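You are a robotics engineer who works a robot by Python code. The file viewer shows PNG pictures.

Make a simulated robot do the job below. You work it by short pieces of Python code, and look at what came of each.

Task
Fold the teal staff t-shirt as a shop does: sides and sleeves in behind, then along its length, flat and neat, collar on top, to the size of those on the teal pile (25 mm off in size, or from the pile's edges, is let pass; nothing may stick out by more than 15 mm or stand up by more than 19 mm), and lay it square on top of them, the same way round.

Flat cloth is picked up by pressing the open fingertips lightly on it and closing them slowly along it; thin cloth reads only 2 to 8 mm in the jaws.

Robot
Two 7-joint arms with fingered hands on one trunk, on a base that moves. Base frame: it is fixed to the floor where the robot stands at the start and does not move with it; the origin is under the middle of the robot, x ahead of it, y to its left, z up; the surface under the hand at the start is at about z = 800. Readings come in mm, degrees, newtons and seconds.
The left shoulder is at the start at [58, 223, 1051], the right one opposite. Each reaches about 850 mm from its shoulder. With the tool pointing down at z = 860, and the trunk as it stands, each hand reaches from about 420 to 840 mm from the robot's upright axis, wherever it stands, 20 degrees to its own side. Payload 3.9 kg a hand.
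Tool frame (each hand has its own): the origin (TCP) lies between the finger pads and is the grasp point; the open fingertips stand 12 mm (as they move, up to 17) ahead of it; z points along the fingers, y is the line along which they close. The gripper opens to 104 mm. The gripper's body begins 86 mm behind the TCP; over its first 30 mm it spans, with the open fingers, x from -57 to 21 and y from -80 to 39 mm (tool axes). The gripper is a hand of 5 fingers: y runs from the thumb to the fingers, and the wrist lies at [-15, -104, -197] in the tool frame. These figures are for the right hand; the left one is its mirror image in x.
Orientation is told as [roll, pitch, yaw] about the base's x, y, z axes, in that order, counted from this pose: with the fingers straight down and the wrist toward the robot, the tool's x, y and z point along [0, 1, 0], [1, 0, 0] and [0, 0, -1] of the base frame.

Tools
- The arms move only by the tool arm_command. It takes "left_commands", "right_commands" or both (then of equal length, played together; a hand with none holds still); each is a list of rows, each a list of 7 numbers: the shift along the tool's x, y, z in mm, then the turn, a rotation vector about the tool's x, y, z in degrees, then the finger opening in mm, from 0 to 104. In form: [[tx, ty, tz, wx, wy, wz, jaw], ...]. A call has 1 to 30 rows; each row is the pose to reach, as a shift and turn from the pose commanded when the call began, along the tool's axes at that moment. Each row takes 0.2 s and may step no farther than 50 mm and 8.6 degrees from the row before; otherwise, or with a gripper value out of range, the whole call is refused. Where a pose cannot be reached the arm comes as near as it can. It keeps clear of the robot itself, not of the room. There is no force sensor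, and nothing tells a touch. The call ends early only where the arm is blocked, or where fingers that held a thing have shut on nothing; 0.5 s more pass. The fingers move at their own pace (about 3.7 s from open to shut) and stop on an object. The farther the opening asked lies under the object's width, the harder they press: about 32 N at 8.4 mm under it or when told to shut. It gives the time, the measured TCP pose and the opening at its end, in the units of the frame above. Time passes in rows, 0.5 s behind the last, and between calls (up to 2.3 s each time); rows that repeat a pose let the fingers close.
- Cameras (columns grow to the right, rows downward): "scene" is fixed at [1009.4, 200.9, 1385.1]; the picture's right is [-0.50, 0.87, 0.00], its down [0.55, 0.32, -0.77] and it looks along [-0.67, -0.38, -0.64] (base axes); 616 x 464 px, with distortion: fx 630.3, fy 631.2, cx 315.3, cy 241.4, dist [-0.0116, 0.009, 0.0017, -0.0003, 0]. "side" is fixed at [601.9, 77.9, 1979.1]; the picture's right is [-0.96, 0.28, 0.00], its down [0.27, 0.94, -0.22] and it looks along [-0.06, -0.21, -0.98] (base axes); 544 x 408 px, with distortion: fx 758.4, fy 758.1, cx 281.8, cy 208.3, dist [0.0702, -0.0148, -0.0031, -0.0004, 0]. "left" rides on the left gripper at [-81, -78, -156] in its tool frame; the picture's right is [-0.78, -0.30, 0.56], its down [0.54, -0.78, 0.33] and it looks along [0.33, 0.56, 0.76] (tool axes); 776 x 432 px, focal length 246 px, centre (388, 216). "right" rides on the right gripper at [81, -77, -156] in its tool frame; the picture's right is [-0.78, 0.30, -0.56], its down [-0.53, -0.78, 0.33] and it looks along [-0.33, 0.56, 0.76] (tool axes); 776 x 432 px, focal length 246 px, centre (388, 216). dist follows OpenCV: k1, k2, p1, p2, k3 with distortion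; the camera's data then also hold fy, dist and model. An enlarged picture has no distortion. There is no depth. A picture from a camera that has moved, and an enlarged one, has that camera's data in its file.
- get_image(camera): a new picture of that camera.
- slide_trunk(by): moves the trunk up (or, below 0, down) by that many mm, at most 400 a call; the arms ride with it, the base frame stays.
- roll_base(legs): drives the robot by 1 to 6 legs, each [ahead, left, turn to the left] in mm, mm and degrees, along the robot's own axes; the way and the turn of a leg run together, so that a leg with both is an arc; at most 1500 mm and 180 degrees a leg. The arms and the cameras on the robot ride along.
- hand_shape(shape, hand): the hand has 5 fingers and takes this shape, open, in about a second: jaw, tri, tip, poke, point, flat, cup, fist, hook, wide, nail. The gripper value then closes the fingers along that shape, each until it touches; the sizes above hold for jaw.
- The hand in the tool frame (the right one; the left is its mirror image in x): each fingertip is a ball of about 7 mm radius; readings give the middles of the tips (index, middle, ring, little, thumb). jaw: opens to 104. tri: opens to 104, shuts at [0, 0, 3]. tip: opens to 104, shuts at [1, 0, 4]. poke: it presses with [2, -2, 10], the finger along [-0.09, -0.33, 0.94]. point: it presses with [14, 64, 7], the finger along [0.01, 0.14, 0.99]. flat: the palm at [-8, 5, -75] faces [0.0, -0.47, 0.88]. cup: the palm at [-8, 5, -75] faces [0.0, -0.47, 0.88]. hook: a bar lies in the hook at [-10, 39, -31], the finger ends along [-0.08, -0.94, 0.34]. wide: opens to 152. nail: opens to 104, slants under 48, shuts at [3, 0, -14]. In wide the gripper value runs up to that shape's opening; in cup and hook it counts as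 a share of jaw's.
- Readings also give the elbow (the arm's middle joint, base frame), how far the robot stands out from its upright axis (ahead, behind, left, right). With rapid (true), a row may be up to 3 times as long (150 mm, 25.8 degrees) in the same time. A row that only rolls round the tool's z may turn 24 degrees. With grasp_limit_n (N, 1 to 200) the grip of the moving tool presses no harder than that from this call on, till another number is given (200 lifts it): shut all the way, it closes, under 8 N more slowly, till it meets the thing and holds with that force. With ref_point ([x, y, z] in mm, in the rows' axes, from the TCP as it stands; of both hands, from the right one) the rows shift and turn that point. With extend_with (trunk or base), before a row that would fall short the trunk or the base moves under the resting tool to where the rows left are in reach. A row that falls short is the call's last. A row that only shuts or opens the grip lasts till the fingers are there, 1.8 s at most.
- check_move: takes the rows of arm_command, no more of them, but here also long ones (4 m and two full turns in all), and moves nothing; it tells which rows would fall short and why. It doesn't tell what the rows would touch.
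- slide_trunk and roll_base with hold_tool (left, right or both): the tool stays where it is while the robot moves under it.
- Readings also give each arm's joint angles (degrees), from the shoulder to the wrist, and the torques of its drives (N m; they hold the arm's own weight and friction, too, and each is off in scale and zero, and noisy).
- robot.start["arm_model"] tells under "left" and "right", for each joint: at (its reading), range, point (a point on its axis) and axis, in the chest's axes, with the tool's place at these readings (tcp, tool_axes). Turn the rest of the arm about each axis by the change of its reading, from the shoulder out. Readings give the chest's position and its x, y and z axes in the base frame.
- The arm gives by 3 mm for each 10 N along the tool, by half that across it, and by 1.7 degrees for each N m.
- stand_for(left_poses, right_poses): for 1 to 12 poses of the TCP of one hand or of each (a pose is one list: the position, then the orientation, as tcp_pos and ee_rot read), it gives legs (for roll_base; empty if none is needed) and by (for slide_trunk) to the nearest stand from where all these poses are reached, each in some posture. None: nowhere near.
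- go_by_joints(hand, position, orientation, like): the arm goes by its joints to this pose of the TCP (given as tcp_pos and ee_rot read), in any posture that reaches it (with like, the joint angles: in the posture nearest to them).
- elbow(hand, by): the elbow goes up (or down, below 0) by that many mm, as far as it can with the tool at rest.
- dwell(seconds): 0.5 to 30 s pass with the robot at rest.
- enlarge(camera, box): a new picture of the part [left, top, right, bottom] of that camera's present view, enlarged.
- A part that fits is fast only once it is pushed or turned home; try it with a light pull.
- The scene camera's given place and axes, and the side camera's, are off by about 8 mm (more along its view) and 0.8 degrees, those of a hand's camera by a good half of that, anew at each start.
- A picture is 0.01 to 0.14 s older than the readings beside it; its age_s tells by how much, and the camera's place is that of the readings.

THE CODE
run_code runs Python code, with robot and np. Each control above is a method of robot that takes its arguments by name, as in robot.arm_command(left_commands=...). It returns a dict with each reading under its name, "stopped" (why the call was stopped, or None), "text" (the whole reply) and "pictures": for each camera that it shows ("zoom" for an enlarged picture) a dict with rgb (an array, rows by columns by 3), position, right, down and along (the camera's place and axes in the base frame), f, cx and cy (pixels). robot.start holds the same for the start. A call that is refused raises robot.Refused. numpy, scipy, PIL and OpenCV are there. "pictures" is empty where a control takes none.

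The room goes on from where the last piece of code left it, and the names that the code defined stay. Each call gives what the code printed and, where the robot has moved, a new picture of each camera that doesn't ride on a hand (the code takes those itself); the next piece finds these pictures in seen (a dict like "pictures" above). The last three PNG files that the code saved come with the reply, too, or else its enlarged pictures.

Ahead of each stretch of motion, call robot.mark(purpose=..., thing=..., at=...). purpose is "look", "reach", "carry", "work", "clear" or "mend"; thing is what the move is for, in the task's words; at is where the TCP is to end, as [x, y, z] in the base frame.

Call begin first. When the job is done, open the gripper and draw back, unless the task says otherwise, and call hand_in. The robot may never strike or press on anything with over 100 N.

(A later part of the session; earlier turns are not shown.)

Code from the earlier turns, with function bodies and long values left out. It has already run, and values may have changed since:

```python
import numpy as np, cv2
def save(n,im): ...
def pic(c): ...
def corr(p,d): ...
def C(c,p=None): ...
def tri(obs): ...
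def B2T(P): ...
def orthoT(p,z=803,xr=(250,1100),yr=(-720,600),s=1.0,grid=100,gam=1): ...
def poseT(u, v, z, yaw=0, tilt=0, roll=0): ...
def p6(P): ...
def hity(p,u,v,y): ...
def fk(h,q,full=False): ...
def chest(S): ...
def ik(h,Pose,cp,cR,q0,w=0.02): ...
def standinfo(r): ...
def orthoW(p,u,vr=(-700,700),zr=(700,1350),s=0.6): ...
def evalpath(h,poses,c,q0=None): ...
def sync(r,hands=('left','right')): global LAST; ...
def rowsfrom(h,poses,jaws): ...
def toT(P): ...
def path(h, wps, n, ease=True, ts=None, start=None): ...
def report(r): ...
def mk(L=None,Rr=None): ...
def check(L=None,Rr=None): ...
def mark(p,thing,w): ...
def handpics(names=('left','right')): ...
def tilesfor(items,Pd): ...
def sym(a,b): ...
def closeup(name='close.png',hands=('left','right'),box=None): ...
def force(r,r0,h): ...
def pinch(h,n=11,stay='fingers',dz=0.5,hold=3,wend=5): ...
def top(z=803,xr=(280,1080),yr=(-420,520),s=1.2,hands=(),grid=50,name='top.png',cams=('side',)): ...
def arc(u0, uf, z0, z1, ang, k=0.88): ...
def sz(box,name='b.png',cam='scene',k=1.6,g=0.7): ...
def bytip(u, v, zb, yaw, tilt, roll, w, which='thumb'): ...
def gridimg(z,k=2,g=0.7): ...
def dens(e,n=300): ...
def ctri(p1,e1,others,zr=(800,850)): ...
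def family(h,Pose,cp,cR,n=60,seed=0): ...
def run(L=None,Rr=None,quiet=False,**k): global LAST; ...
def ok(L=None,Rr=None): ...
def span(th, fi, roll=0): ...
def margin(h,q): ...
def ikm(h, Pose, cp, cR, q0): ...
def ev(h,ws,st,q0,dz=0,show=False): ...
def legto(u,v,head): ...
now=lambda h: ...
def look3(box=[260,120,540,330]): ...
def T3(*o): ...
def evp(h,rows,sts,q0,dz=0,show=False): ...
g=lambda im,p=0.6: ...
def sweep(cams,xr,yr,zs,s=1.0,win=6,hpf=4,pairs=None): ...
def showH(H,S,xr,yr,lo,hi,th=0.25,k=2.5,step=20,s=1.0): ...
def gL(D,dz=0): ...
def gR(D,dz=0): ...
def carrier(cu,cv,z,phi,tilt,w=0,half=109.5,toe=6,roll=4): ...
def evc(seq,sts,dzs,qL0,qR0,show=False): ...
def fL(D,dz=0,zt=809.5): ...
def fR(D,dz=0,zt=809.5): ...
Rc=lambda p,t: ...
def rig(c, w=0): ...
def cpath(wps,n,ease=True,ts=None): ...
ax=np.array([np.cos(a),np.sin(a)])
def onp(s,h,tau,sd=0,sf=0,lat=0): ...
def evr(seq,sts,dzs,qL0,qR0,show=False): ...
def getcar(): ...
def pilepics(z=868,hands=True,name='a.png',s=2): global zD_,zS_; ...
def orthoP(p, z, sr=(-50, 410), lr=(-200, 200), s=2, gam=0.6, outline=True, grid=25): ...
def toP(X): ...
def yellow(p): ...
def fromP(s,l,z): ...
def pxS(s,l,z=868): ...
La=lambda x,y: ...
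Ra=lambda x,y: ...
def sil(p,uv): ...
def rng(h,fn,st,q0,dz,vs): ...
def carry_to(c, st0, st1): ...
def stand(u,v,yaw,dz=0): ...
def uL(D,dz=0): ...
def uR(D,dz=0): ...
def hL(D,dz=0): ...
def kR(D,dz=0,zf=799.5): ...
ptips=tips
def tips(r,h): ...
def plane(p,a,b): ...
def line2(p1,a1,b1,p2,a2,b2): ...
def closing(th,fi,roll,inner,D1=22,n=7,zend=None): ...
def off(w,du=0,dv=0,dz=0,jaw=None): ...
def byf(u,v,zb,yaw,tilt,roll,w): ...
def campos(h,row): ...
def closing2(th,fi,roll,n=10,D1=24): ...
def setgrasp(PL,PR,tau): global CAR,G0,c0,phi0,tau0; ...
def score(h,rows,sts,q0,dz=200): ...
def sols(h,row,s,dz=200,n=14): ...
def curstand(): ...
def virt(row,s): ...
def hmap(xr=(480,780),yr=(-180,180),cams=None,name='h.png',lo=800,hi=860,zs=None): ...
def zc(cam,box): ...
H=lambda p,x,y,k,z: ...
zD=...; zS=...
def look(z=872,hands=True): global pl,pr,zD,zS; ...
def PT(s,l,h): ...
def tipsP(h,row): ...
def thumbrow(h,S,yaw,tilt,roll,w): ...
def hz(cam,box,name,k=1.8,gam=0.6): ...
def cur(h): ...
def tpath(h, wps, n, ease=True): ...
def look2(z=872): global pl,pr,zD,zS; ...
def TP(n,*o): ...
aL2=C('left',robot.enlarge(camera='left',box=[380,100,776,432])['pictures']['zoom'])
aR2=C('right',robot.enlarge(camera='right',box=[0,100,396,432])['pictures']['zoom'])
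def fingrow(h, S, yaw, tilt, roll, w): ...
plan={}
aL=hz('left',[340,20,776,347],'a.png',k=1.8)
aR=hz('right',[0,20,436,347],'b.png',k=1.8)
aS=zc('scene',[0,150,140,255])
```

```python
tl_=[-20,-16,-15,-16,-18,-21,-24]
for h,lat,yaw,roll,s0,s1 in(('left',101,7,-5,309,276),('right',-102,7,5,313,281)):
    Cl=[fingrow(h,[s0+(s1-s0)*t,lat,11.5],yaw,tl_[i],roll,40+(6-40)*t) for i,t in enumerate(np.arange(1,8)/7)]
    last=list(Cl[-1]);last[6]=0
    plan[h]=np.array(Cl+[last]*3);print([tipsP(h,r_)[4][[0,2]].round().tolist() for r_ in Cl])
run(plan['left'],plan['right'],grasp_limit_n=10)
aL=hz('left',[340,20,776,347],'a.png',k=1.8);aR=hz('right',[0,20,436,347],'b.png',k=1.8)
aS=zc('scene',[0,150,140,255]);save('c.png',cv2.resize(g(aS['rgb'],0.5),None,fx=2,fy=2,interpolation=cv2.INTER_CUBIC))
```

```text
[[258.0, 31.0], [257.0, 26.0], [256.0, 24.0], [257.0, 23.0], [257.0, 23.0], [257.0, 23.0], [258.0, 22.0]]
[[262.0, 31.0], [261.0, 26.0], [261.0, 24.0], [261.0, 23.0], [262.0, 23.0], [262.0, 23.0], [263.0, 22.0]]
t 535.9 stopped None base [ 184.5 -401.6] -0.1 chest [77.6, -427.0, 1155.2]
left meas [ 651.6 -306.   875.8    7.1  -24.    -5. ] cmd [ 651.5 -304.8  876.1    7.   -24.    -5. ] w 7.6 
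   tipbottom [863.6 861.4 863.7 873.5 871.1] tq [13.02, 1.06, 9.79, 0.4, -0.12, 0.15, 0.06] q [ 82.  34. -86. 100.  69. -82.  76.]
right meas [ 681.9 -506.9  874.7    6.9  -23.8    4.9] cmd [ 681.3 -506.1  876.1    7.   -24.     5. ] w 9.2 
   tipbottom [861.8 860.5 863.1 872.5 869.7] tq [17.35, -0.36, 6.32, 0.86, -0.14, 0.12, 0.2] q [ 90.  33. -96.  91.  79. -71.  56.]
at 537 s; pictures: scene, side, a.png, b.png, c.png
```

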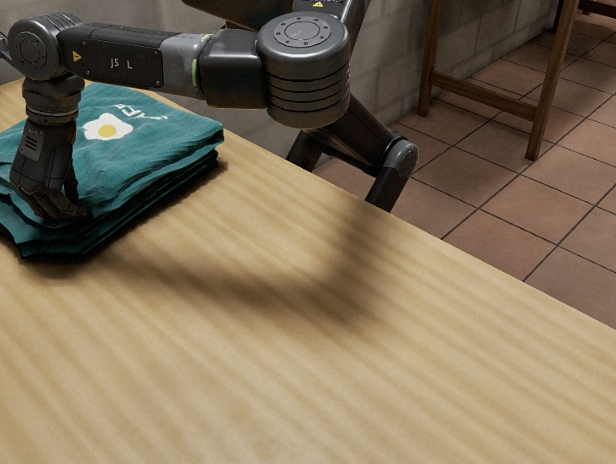

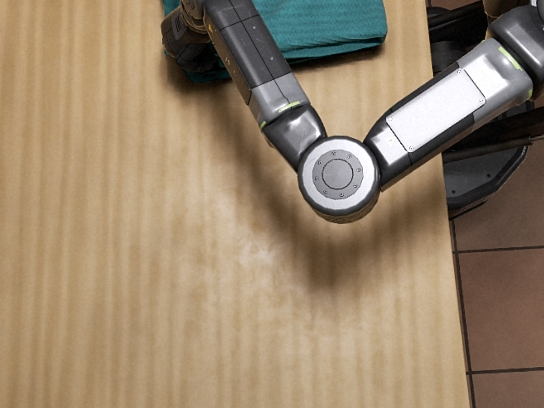

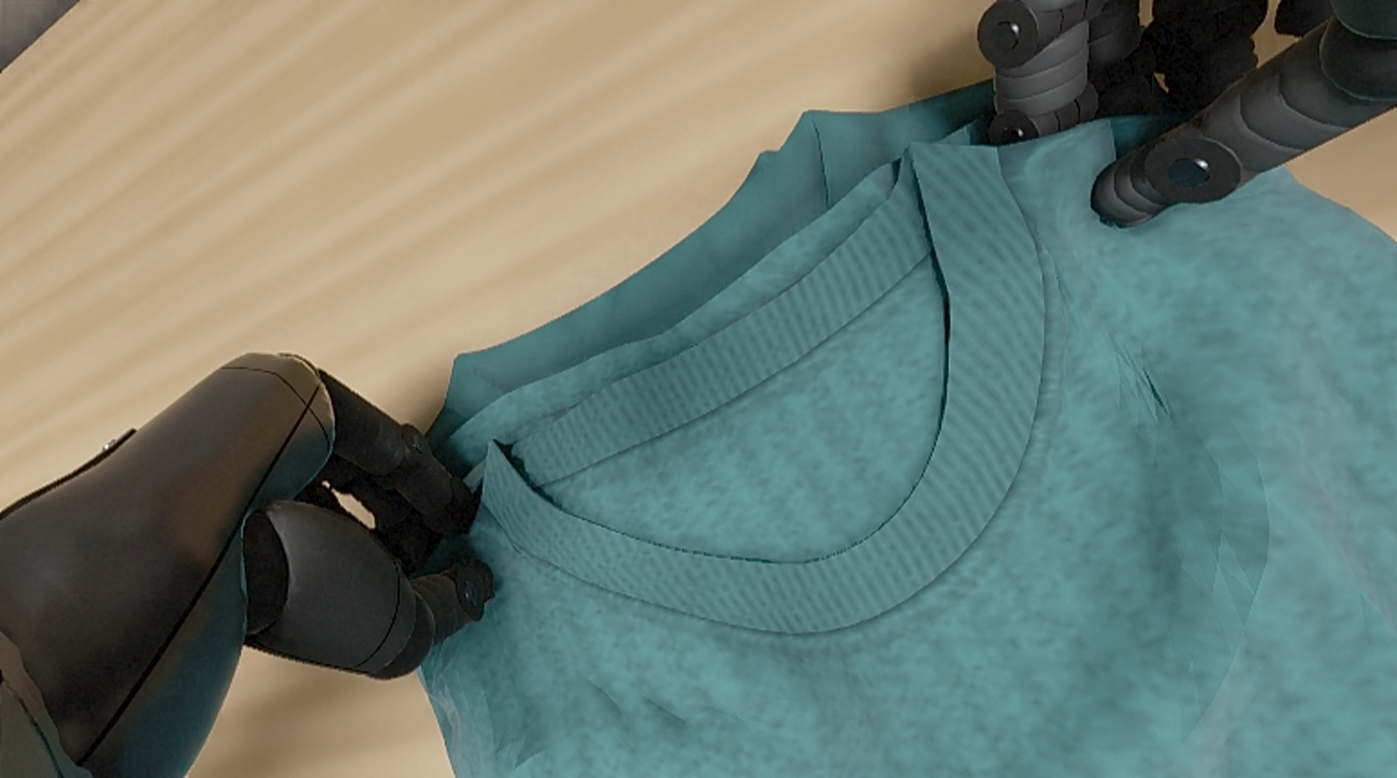

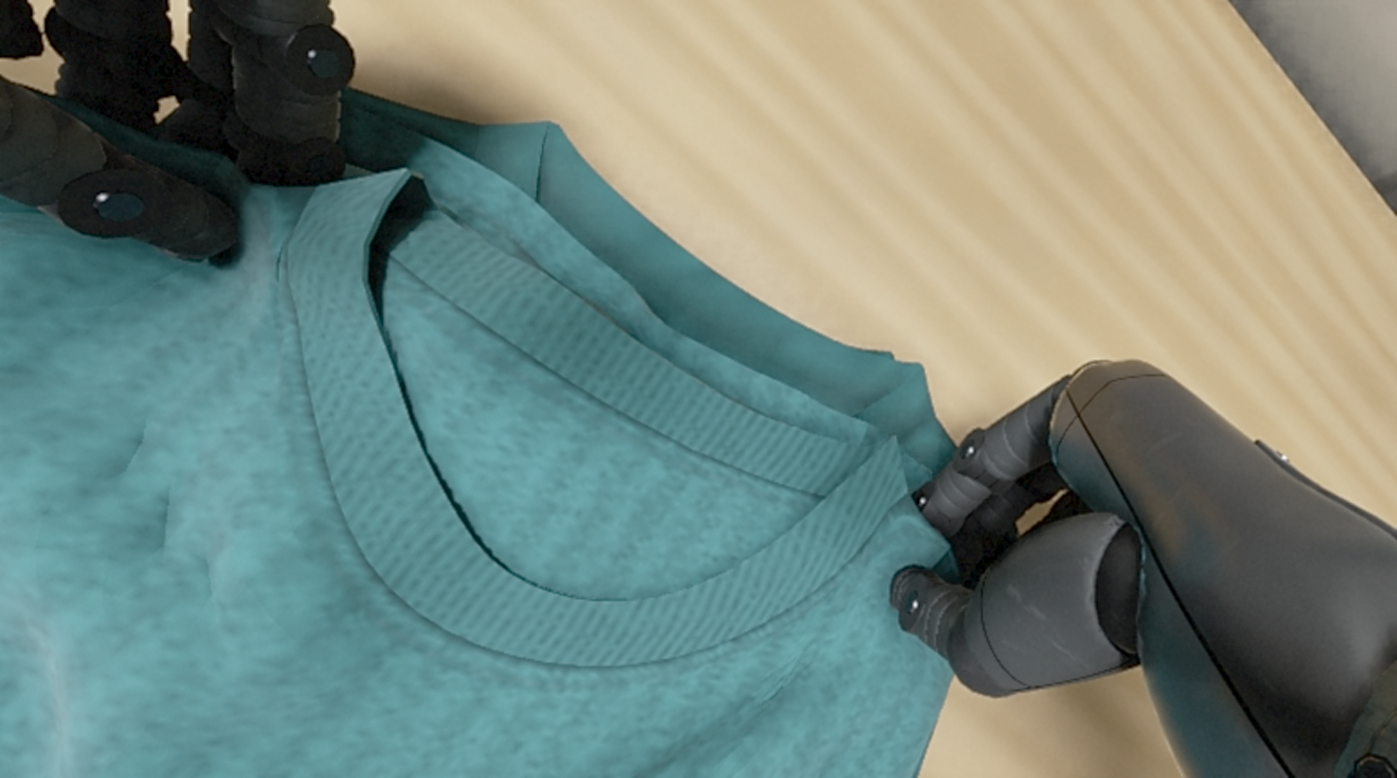

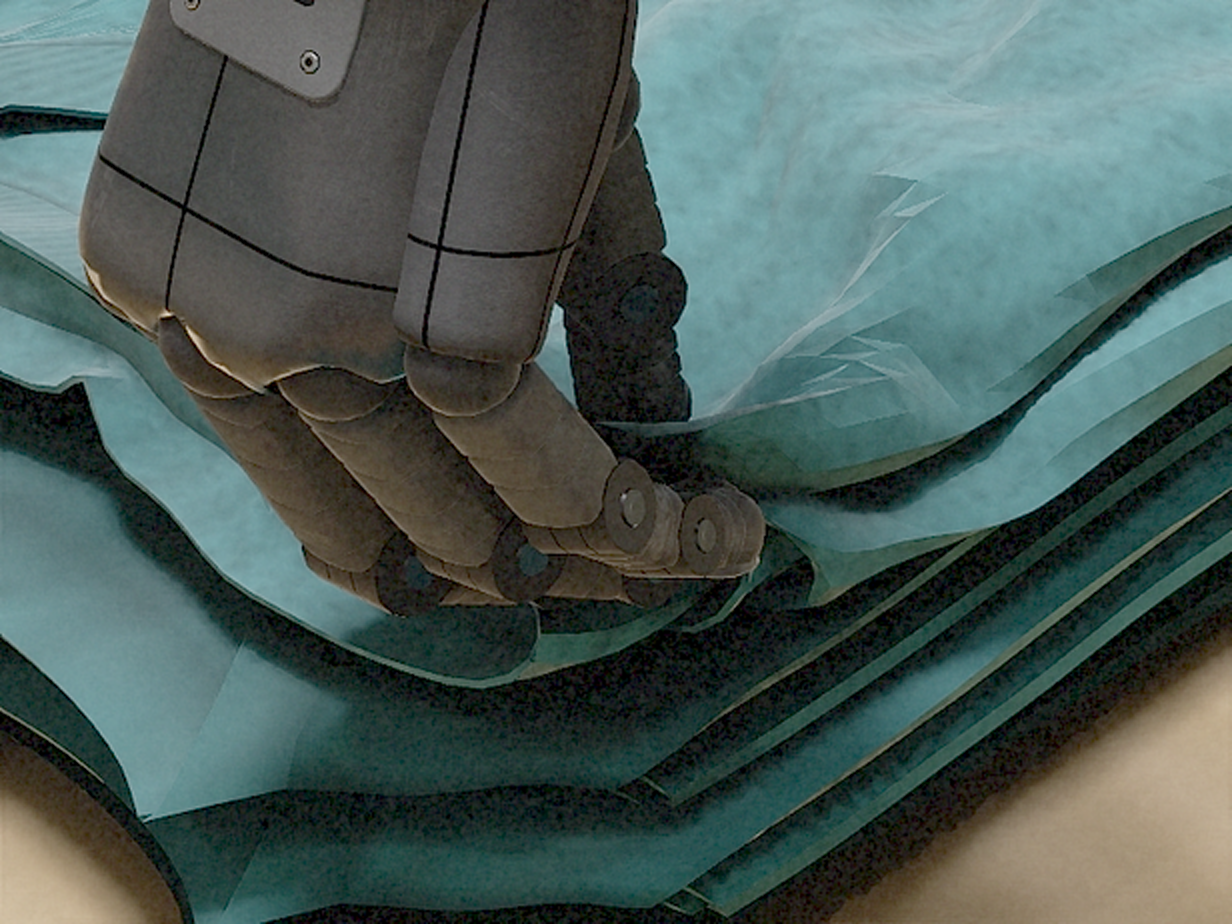

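```python
def offP(w,ds=0,dl=0,dz=0,jaw=None,dt=0):
    w=np.array(w,float).copy();w[:2]+=ax*ds+np.array([-ax[1],ax[0]])*dl;w[2]+=dz;w[4]+=dt
    if jaw is not None:w[6]=jaw
    return w
cl,cr=cur('left'),cur('right')
L=path('left',[offP(cl,8,1,10,dt=-4),offP(cl,36,3,12,dt=-12)],9);Rr=path('right',[offP(cr,7,-1,10,dt=-4),offP(cr,32,-3,12,dt=-12)],9)
mark('work','teal staff t-shirt: draw the top half even with the pile',Rr[-1])
run(L,Rr);look2(876)
```

```text
t 539.7 stopped None base [ 184.5 -401.6] -0.1 chest [78.1, -426.9, 1154.6]
left meas [ 686.7 -298.7  887.3    6.9  -35.8   -5.2] cmd [ 686.9 -297.4  888.1    7.   -36.    -5. ] w 7.0 
   tipbottom [874.  872.9 874.6 882.5 883.6] tq [14.5, 0.19, 10.16, 0.03, 0.07, -0.01, 0.02] q [ 83.  28. -82.  79.  82. -87.  61.]
right meas [ 713.9 -505.3  886.5    6.9  -36.     4.8] cmd [ 713.4 -505.2  888.1    7.   -36.     5. ] w 6.1 
   tipbottom [871.8 872.9 874.7 883.3 882.1] tq [19.63, -0.11, 5.88, 0.7, -0.18, 0.17, 0.27] q [ 91.  23. -94.  68.  92. -81.  40.]
at 540 s; pictures: scene, side, a.png, b.png, c.png
```

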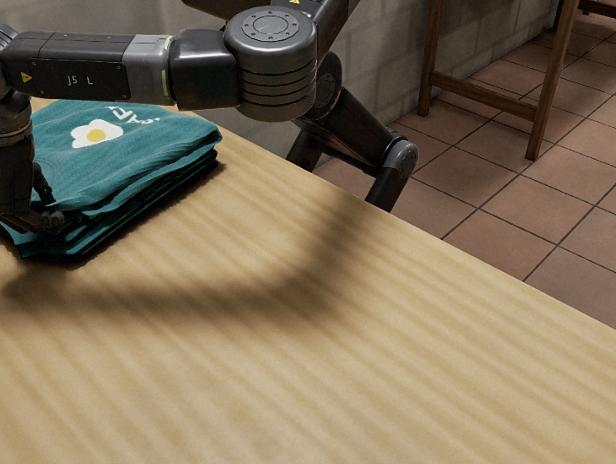

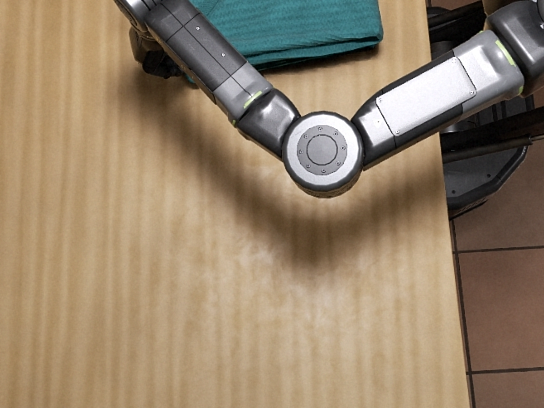

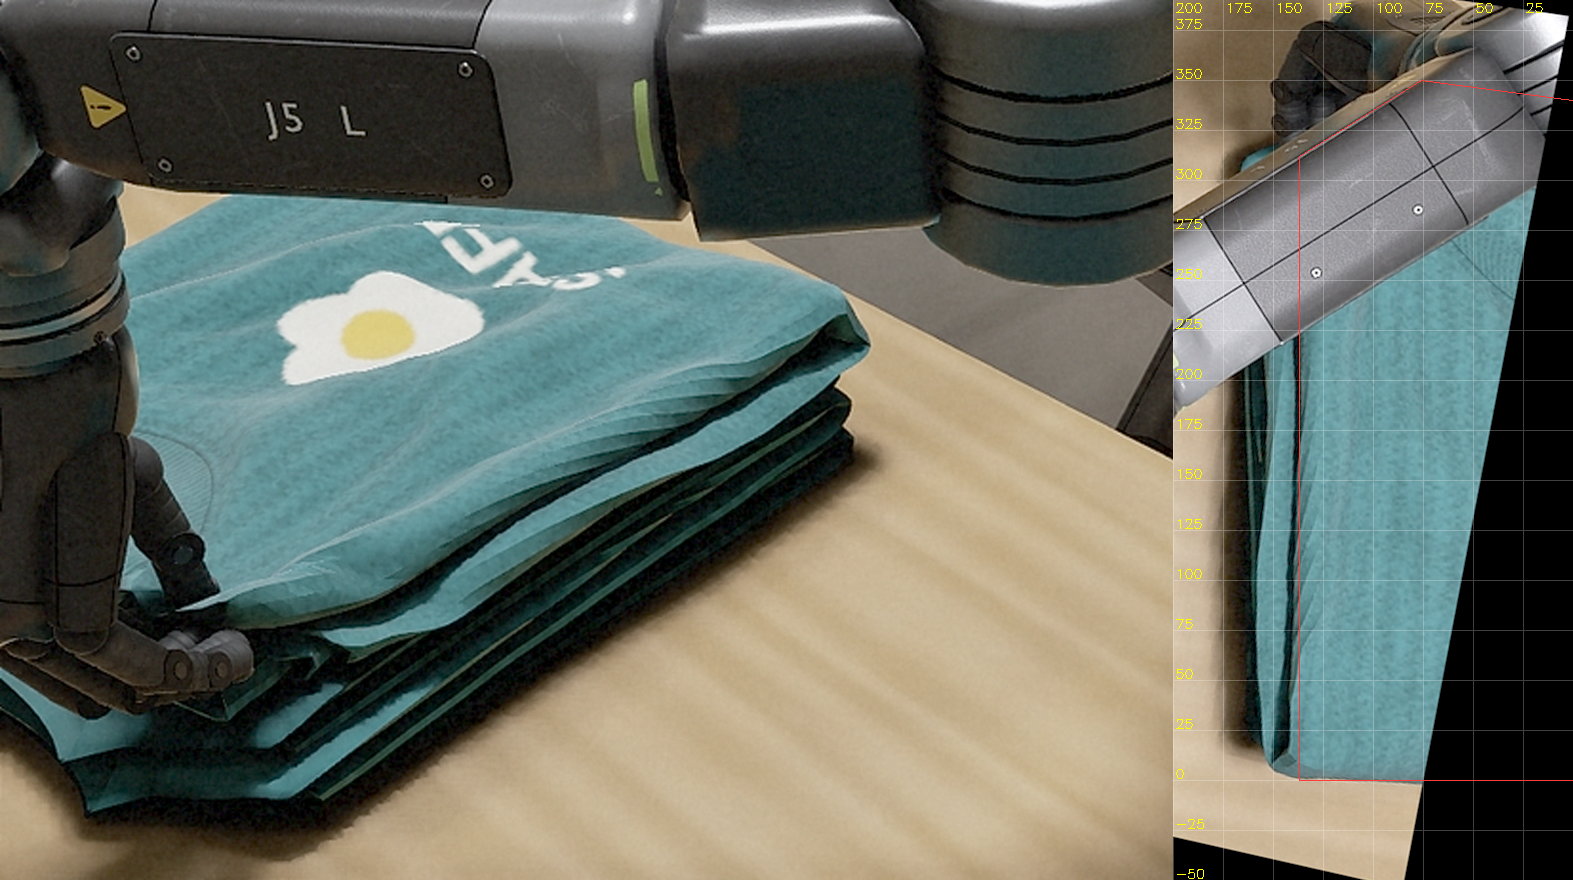

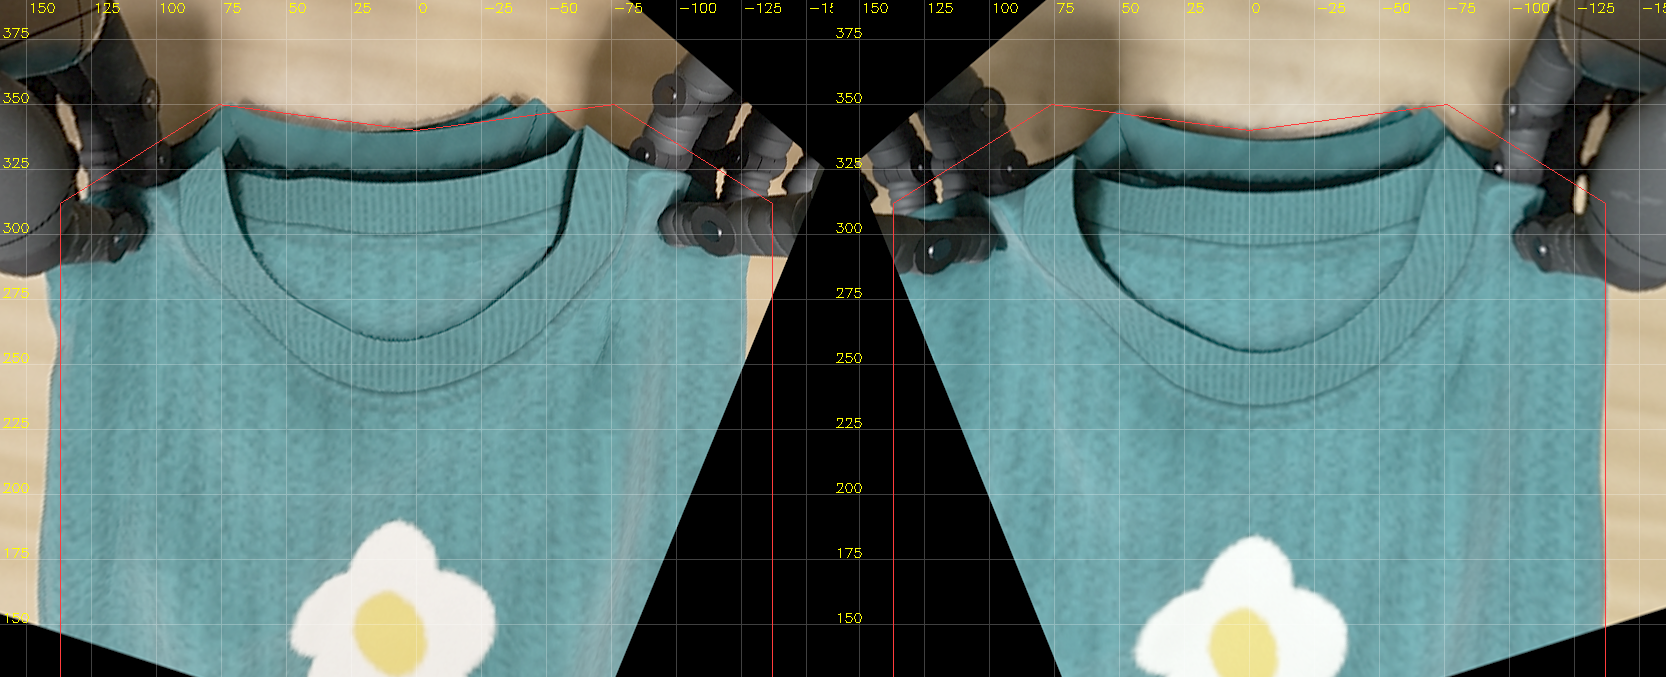

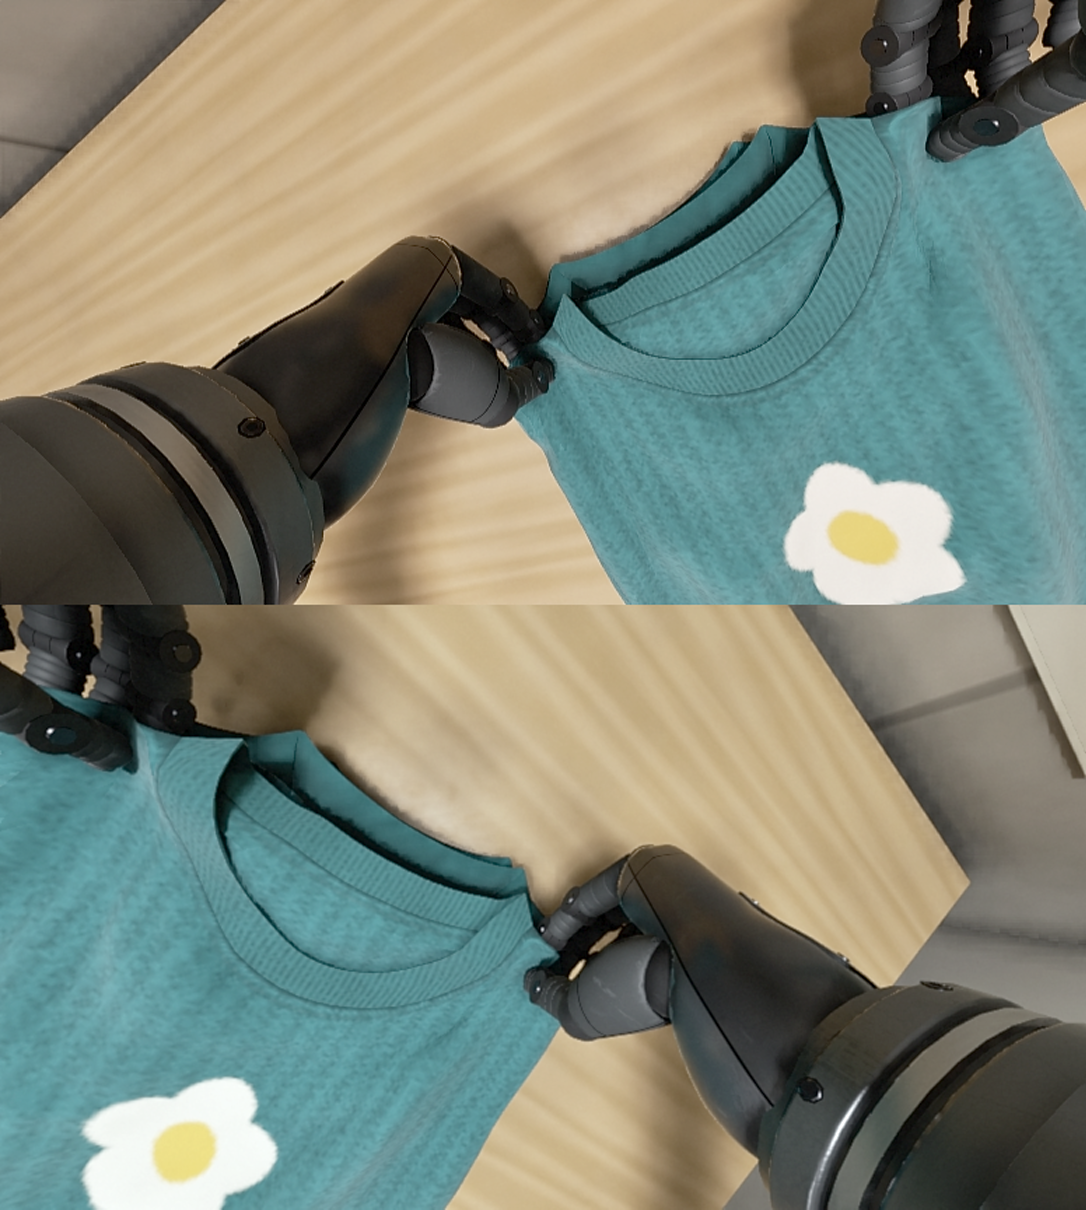

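```python
cl,cr=cur('left'),cur('right')
L=path('left',[offP(cl,18,-2,-6,dt=-4)],5);Rr=path('right',[offP(cr,12,-3,-6,dt=-4)],5)
print(tipsP('left',[*L[-1][:6],7]).round(),tipsP('right',[*Rr[-1][:6],7]).round())
run(L,Rr);look2(876)
```

```text
[[329.  96.  17.]
 [328. 113.  16.]
 [330. 129.  17.]
 [338. 145.  24.]
 [312. 102.  31.]] [[ 324. -102.   17.]
 [ 323. -119.   16.]
 [ 325. -135.   17.]
 [ 334. -151.   24.]
 [ 307. -108.   31.]]
t 543.9 stopped None base [ 184.5 -401.6] -0.1 chest [78.2, -427.2, 1154.7]
left meas [ 704.9 -298.6  881.2    6.9  -40.1   -5.2] cmd [ 705.  -297.2  882.1    7.   -40.    -5. ] w 7.0 
   tipbottom [867.5 866.5 868.3 875.6 877.9] tq [15.2, 1.65, 9.02, 0.59, 0.01, 0.15, 0.09] q [ 83.  23. -82.  68.  85. -89.  54.]
right meas [ 726.2 -507.   880.3    6.8  -39.9    4.9] cmd [ 725.7 -506.7  882.1    7.   -40.     5. ] w 5.8 
   tipbottom [865.3 866.5 868.6 876.4 876.2] tq [19.76, -0.83, 5.11, 0.11, -0.09, -0.02, 0.2] q [ 89.  18. -94.  57.  94. -84.  34.]
at 544 s; pictures: scene, side, a.png, b.png, c.png
```

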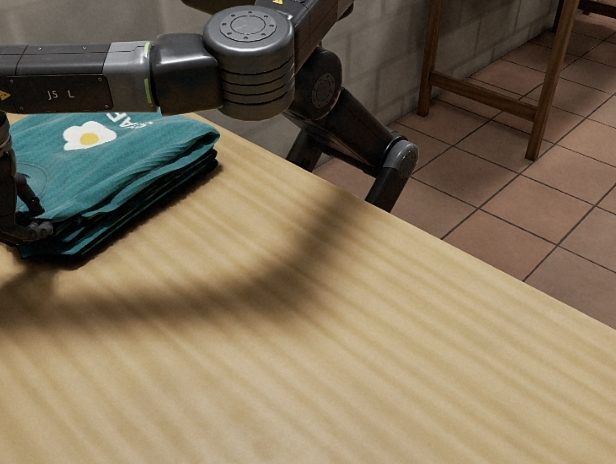

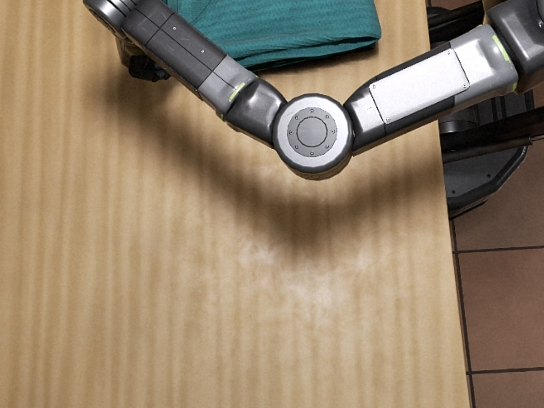

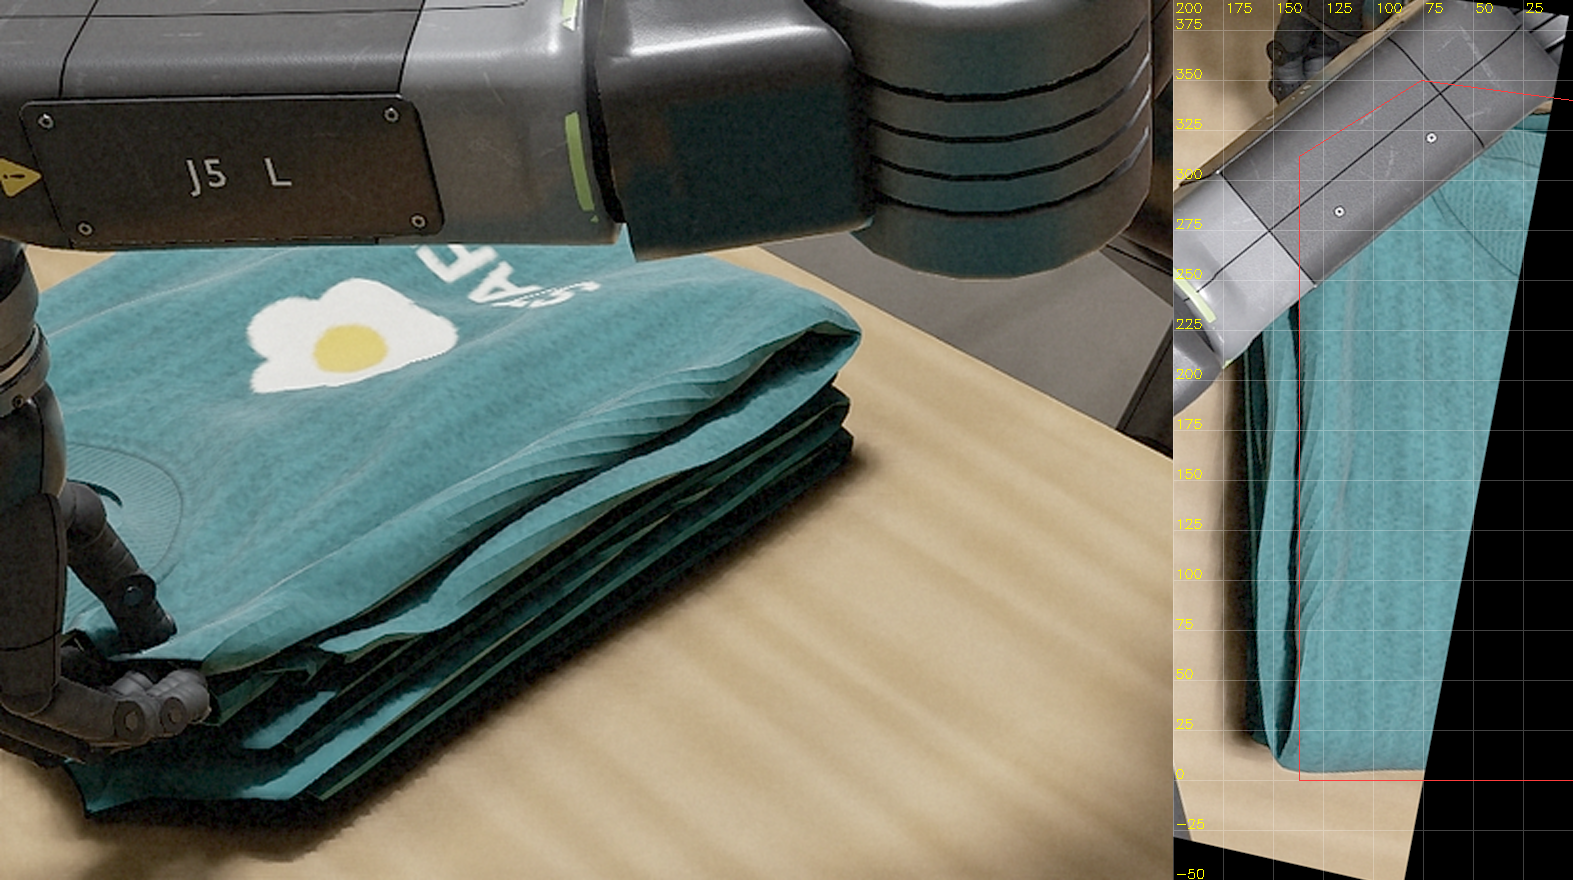

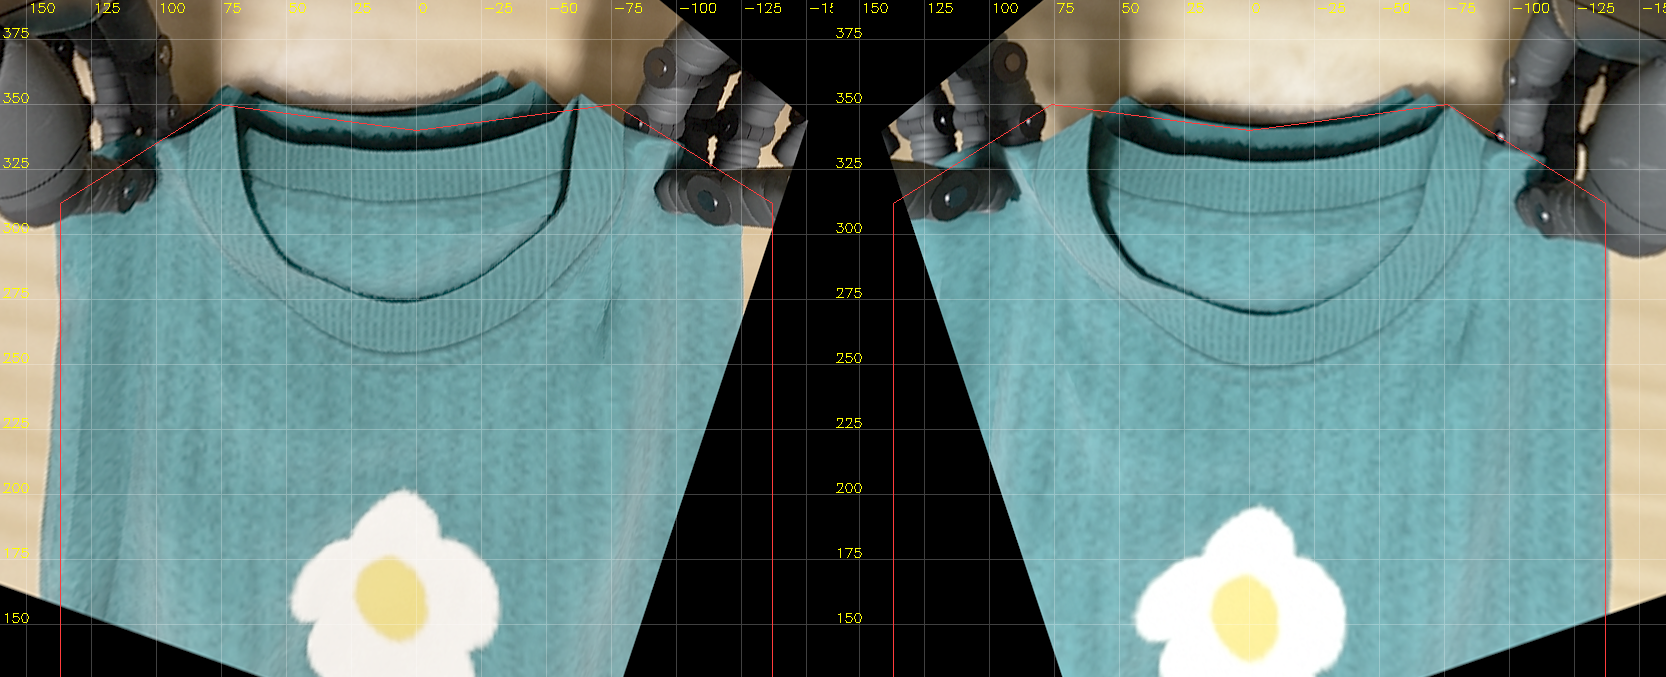

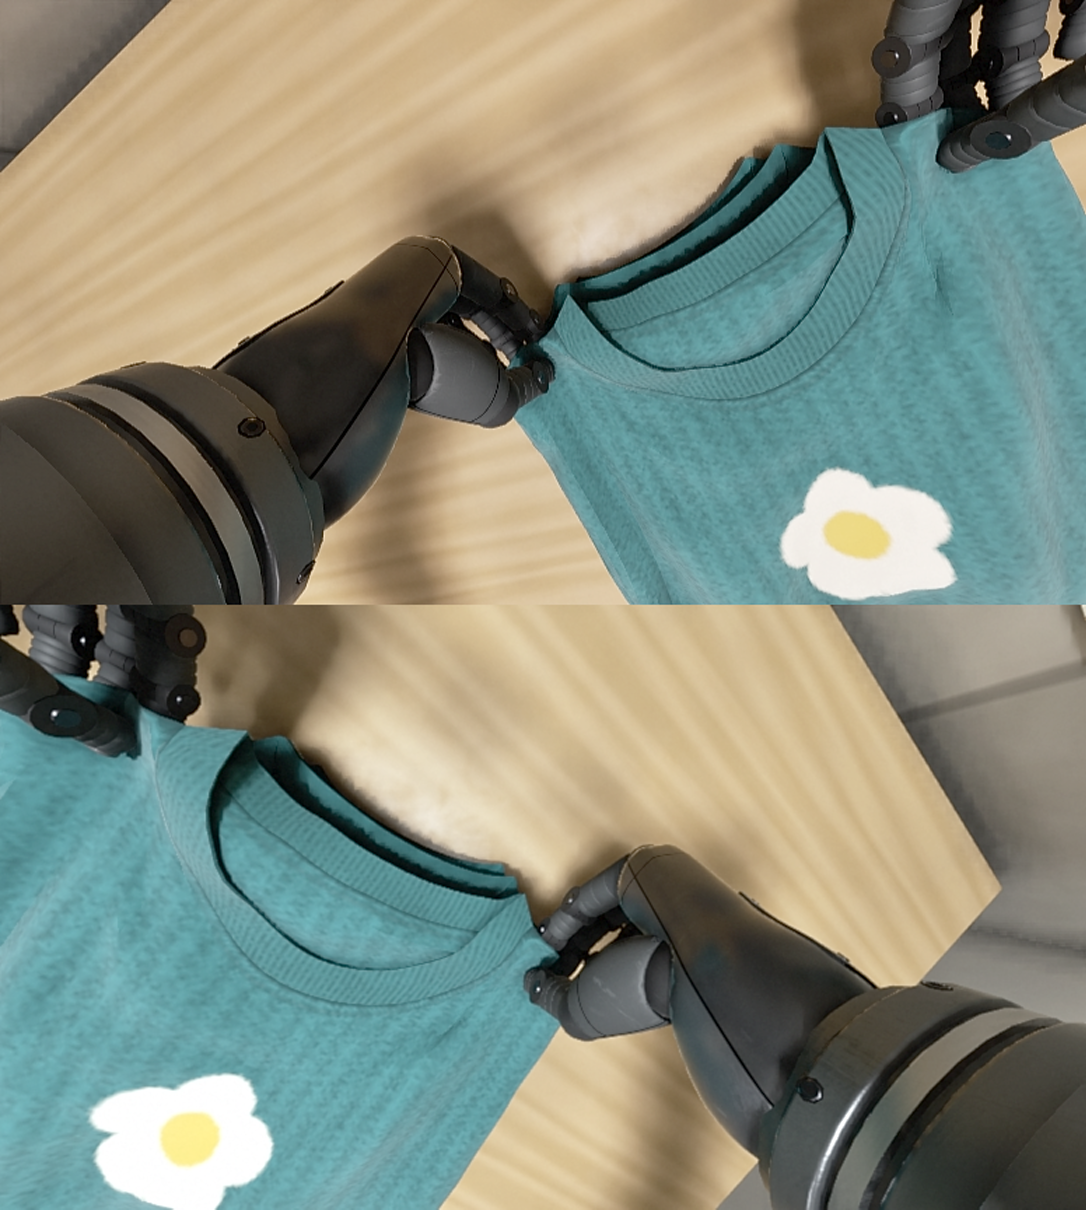

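```python
rows={}
for h,w0,roll in(('left',7,-5),('right',6,5)):
    c=cur(h);t0=tipsP(h,[*c[:6],w0])[4];o0=np.array(c[3:6]);rr=[];n=9
    for i in range(1,n+1):
        t=i/n;o=o0+(np.array([7,-12,roll])-o0)*t;w=w0+(50-w0)*t
        rr.append(thumbrow(h,[t0[0],t0[1],t0[2]+(20-t0[2])*max(0,(t-0.3)/0.7)],*o,w))
    print([tipsP(h,r_)[:3][:,[0,2]].min(0).round().tolist() for r_ in rr])
    sg=1 if h=='left' else -1
    up=path(h,[thumbrow(h,[t0[0],t0[1],45],7,-14,roll,52),[*PT(290,sg*135,130),7,-30,roll*2,60],[*PT(250,sg*150,175),7,-38,roll*2,60]],12,start=rr[-1])
    rows[h]=np.vstack([rr,up])
if ok(rows['left'],rows['right']):
    mark('clear','teal staff t-shirt',rows['right'][-1])
    run(rows['left'],rows['right'])
    zS=zc('scene',[0,50,300,275]);zD=zc('side',[130,0,410,140]);pl=pic('left');pr=pic('right')
    save('a.png',cv2.resize(g(zS['rgb'],0.65),None,fx=2,fy=2,interpolation=cv2.INTER_CUBIC))
    save('b.png',np.hstack([orthoP(pl,874),orthoP(pr,874)]))
    save('c.png',cv2.resize(np.vstack([g(pl['rgb'],0.7),g(pr['rgb'],0.7)]),None,fx=1.4,fy=1.4,interpolation=cv2.INTER_CUBIC))
```

```text
[[332.0, 14.0], [337.0, 12.0], [342.0, 10.0], [348.0, 8.0], [353.0, 6.0], [358.0, 5.0], [364.0, 4.0], [370.0, 4.0], [375.0, 4.0]]
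[[327.0, 14.0], [332.0, 12.0], [337.0, 10.0], [342.0, 8.0], [348.0, 6.0], [354.0, 5.0], [359.0, 4.0], [365.0, 4.0], [371.0, 4.0]]
every row is in reach
t 551.4 stopped None base [ 184.5 -401.6] -0.1 chest [76.9, -426.8, 1157.6]
left meas [ 626.9 -259.2 1023.3    7.1  -37.7  -10.1] cmd [ 626.9 -258.7 1024.     7.   -38.   -10. ] w 60.5 
   tipbottom [ 992.1  989.3  989.   995.5 1037.1] tq [13.23, -0.02, 9.92, -0.66, 0.16, 0.08, 0.01] q [ 93.  40. -75.  95.  96. -98.  69.]
right meas [ 663.6 -557.2 1022.4    6.8  -38.     9.8] cmd [ 663.4 -556.4 1024.     7.   -38.    10. ] w 58.1 
   tipbottom [ 990.9  988.   988.6  994.6 1035.7] tq [17.58, -1.15, 6.14, -0.1, 0.1, -0.05, 0.17] q [102.  37. -88.  82. 102. -93.  46.]
at 551 s; pictures: scene, side, a.png, b.png, c.png
```

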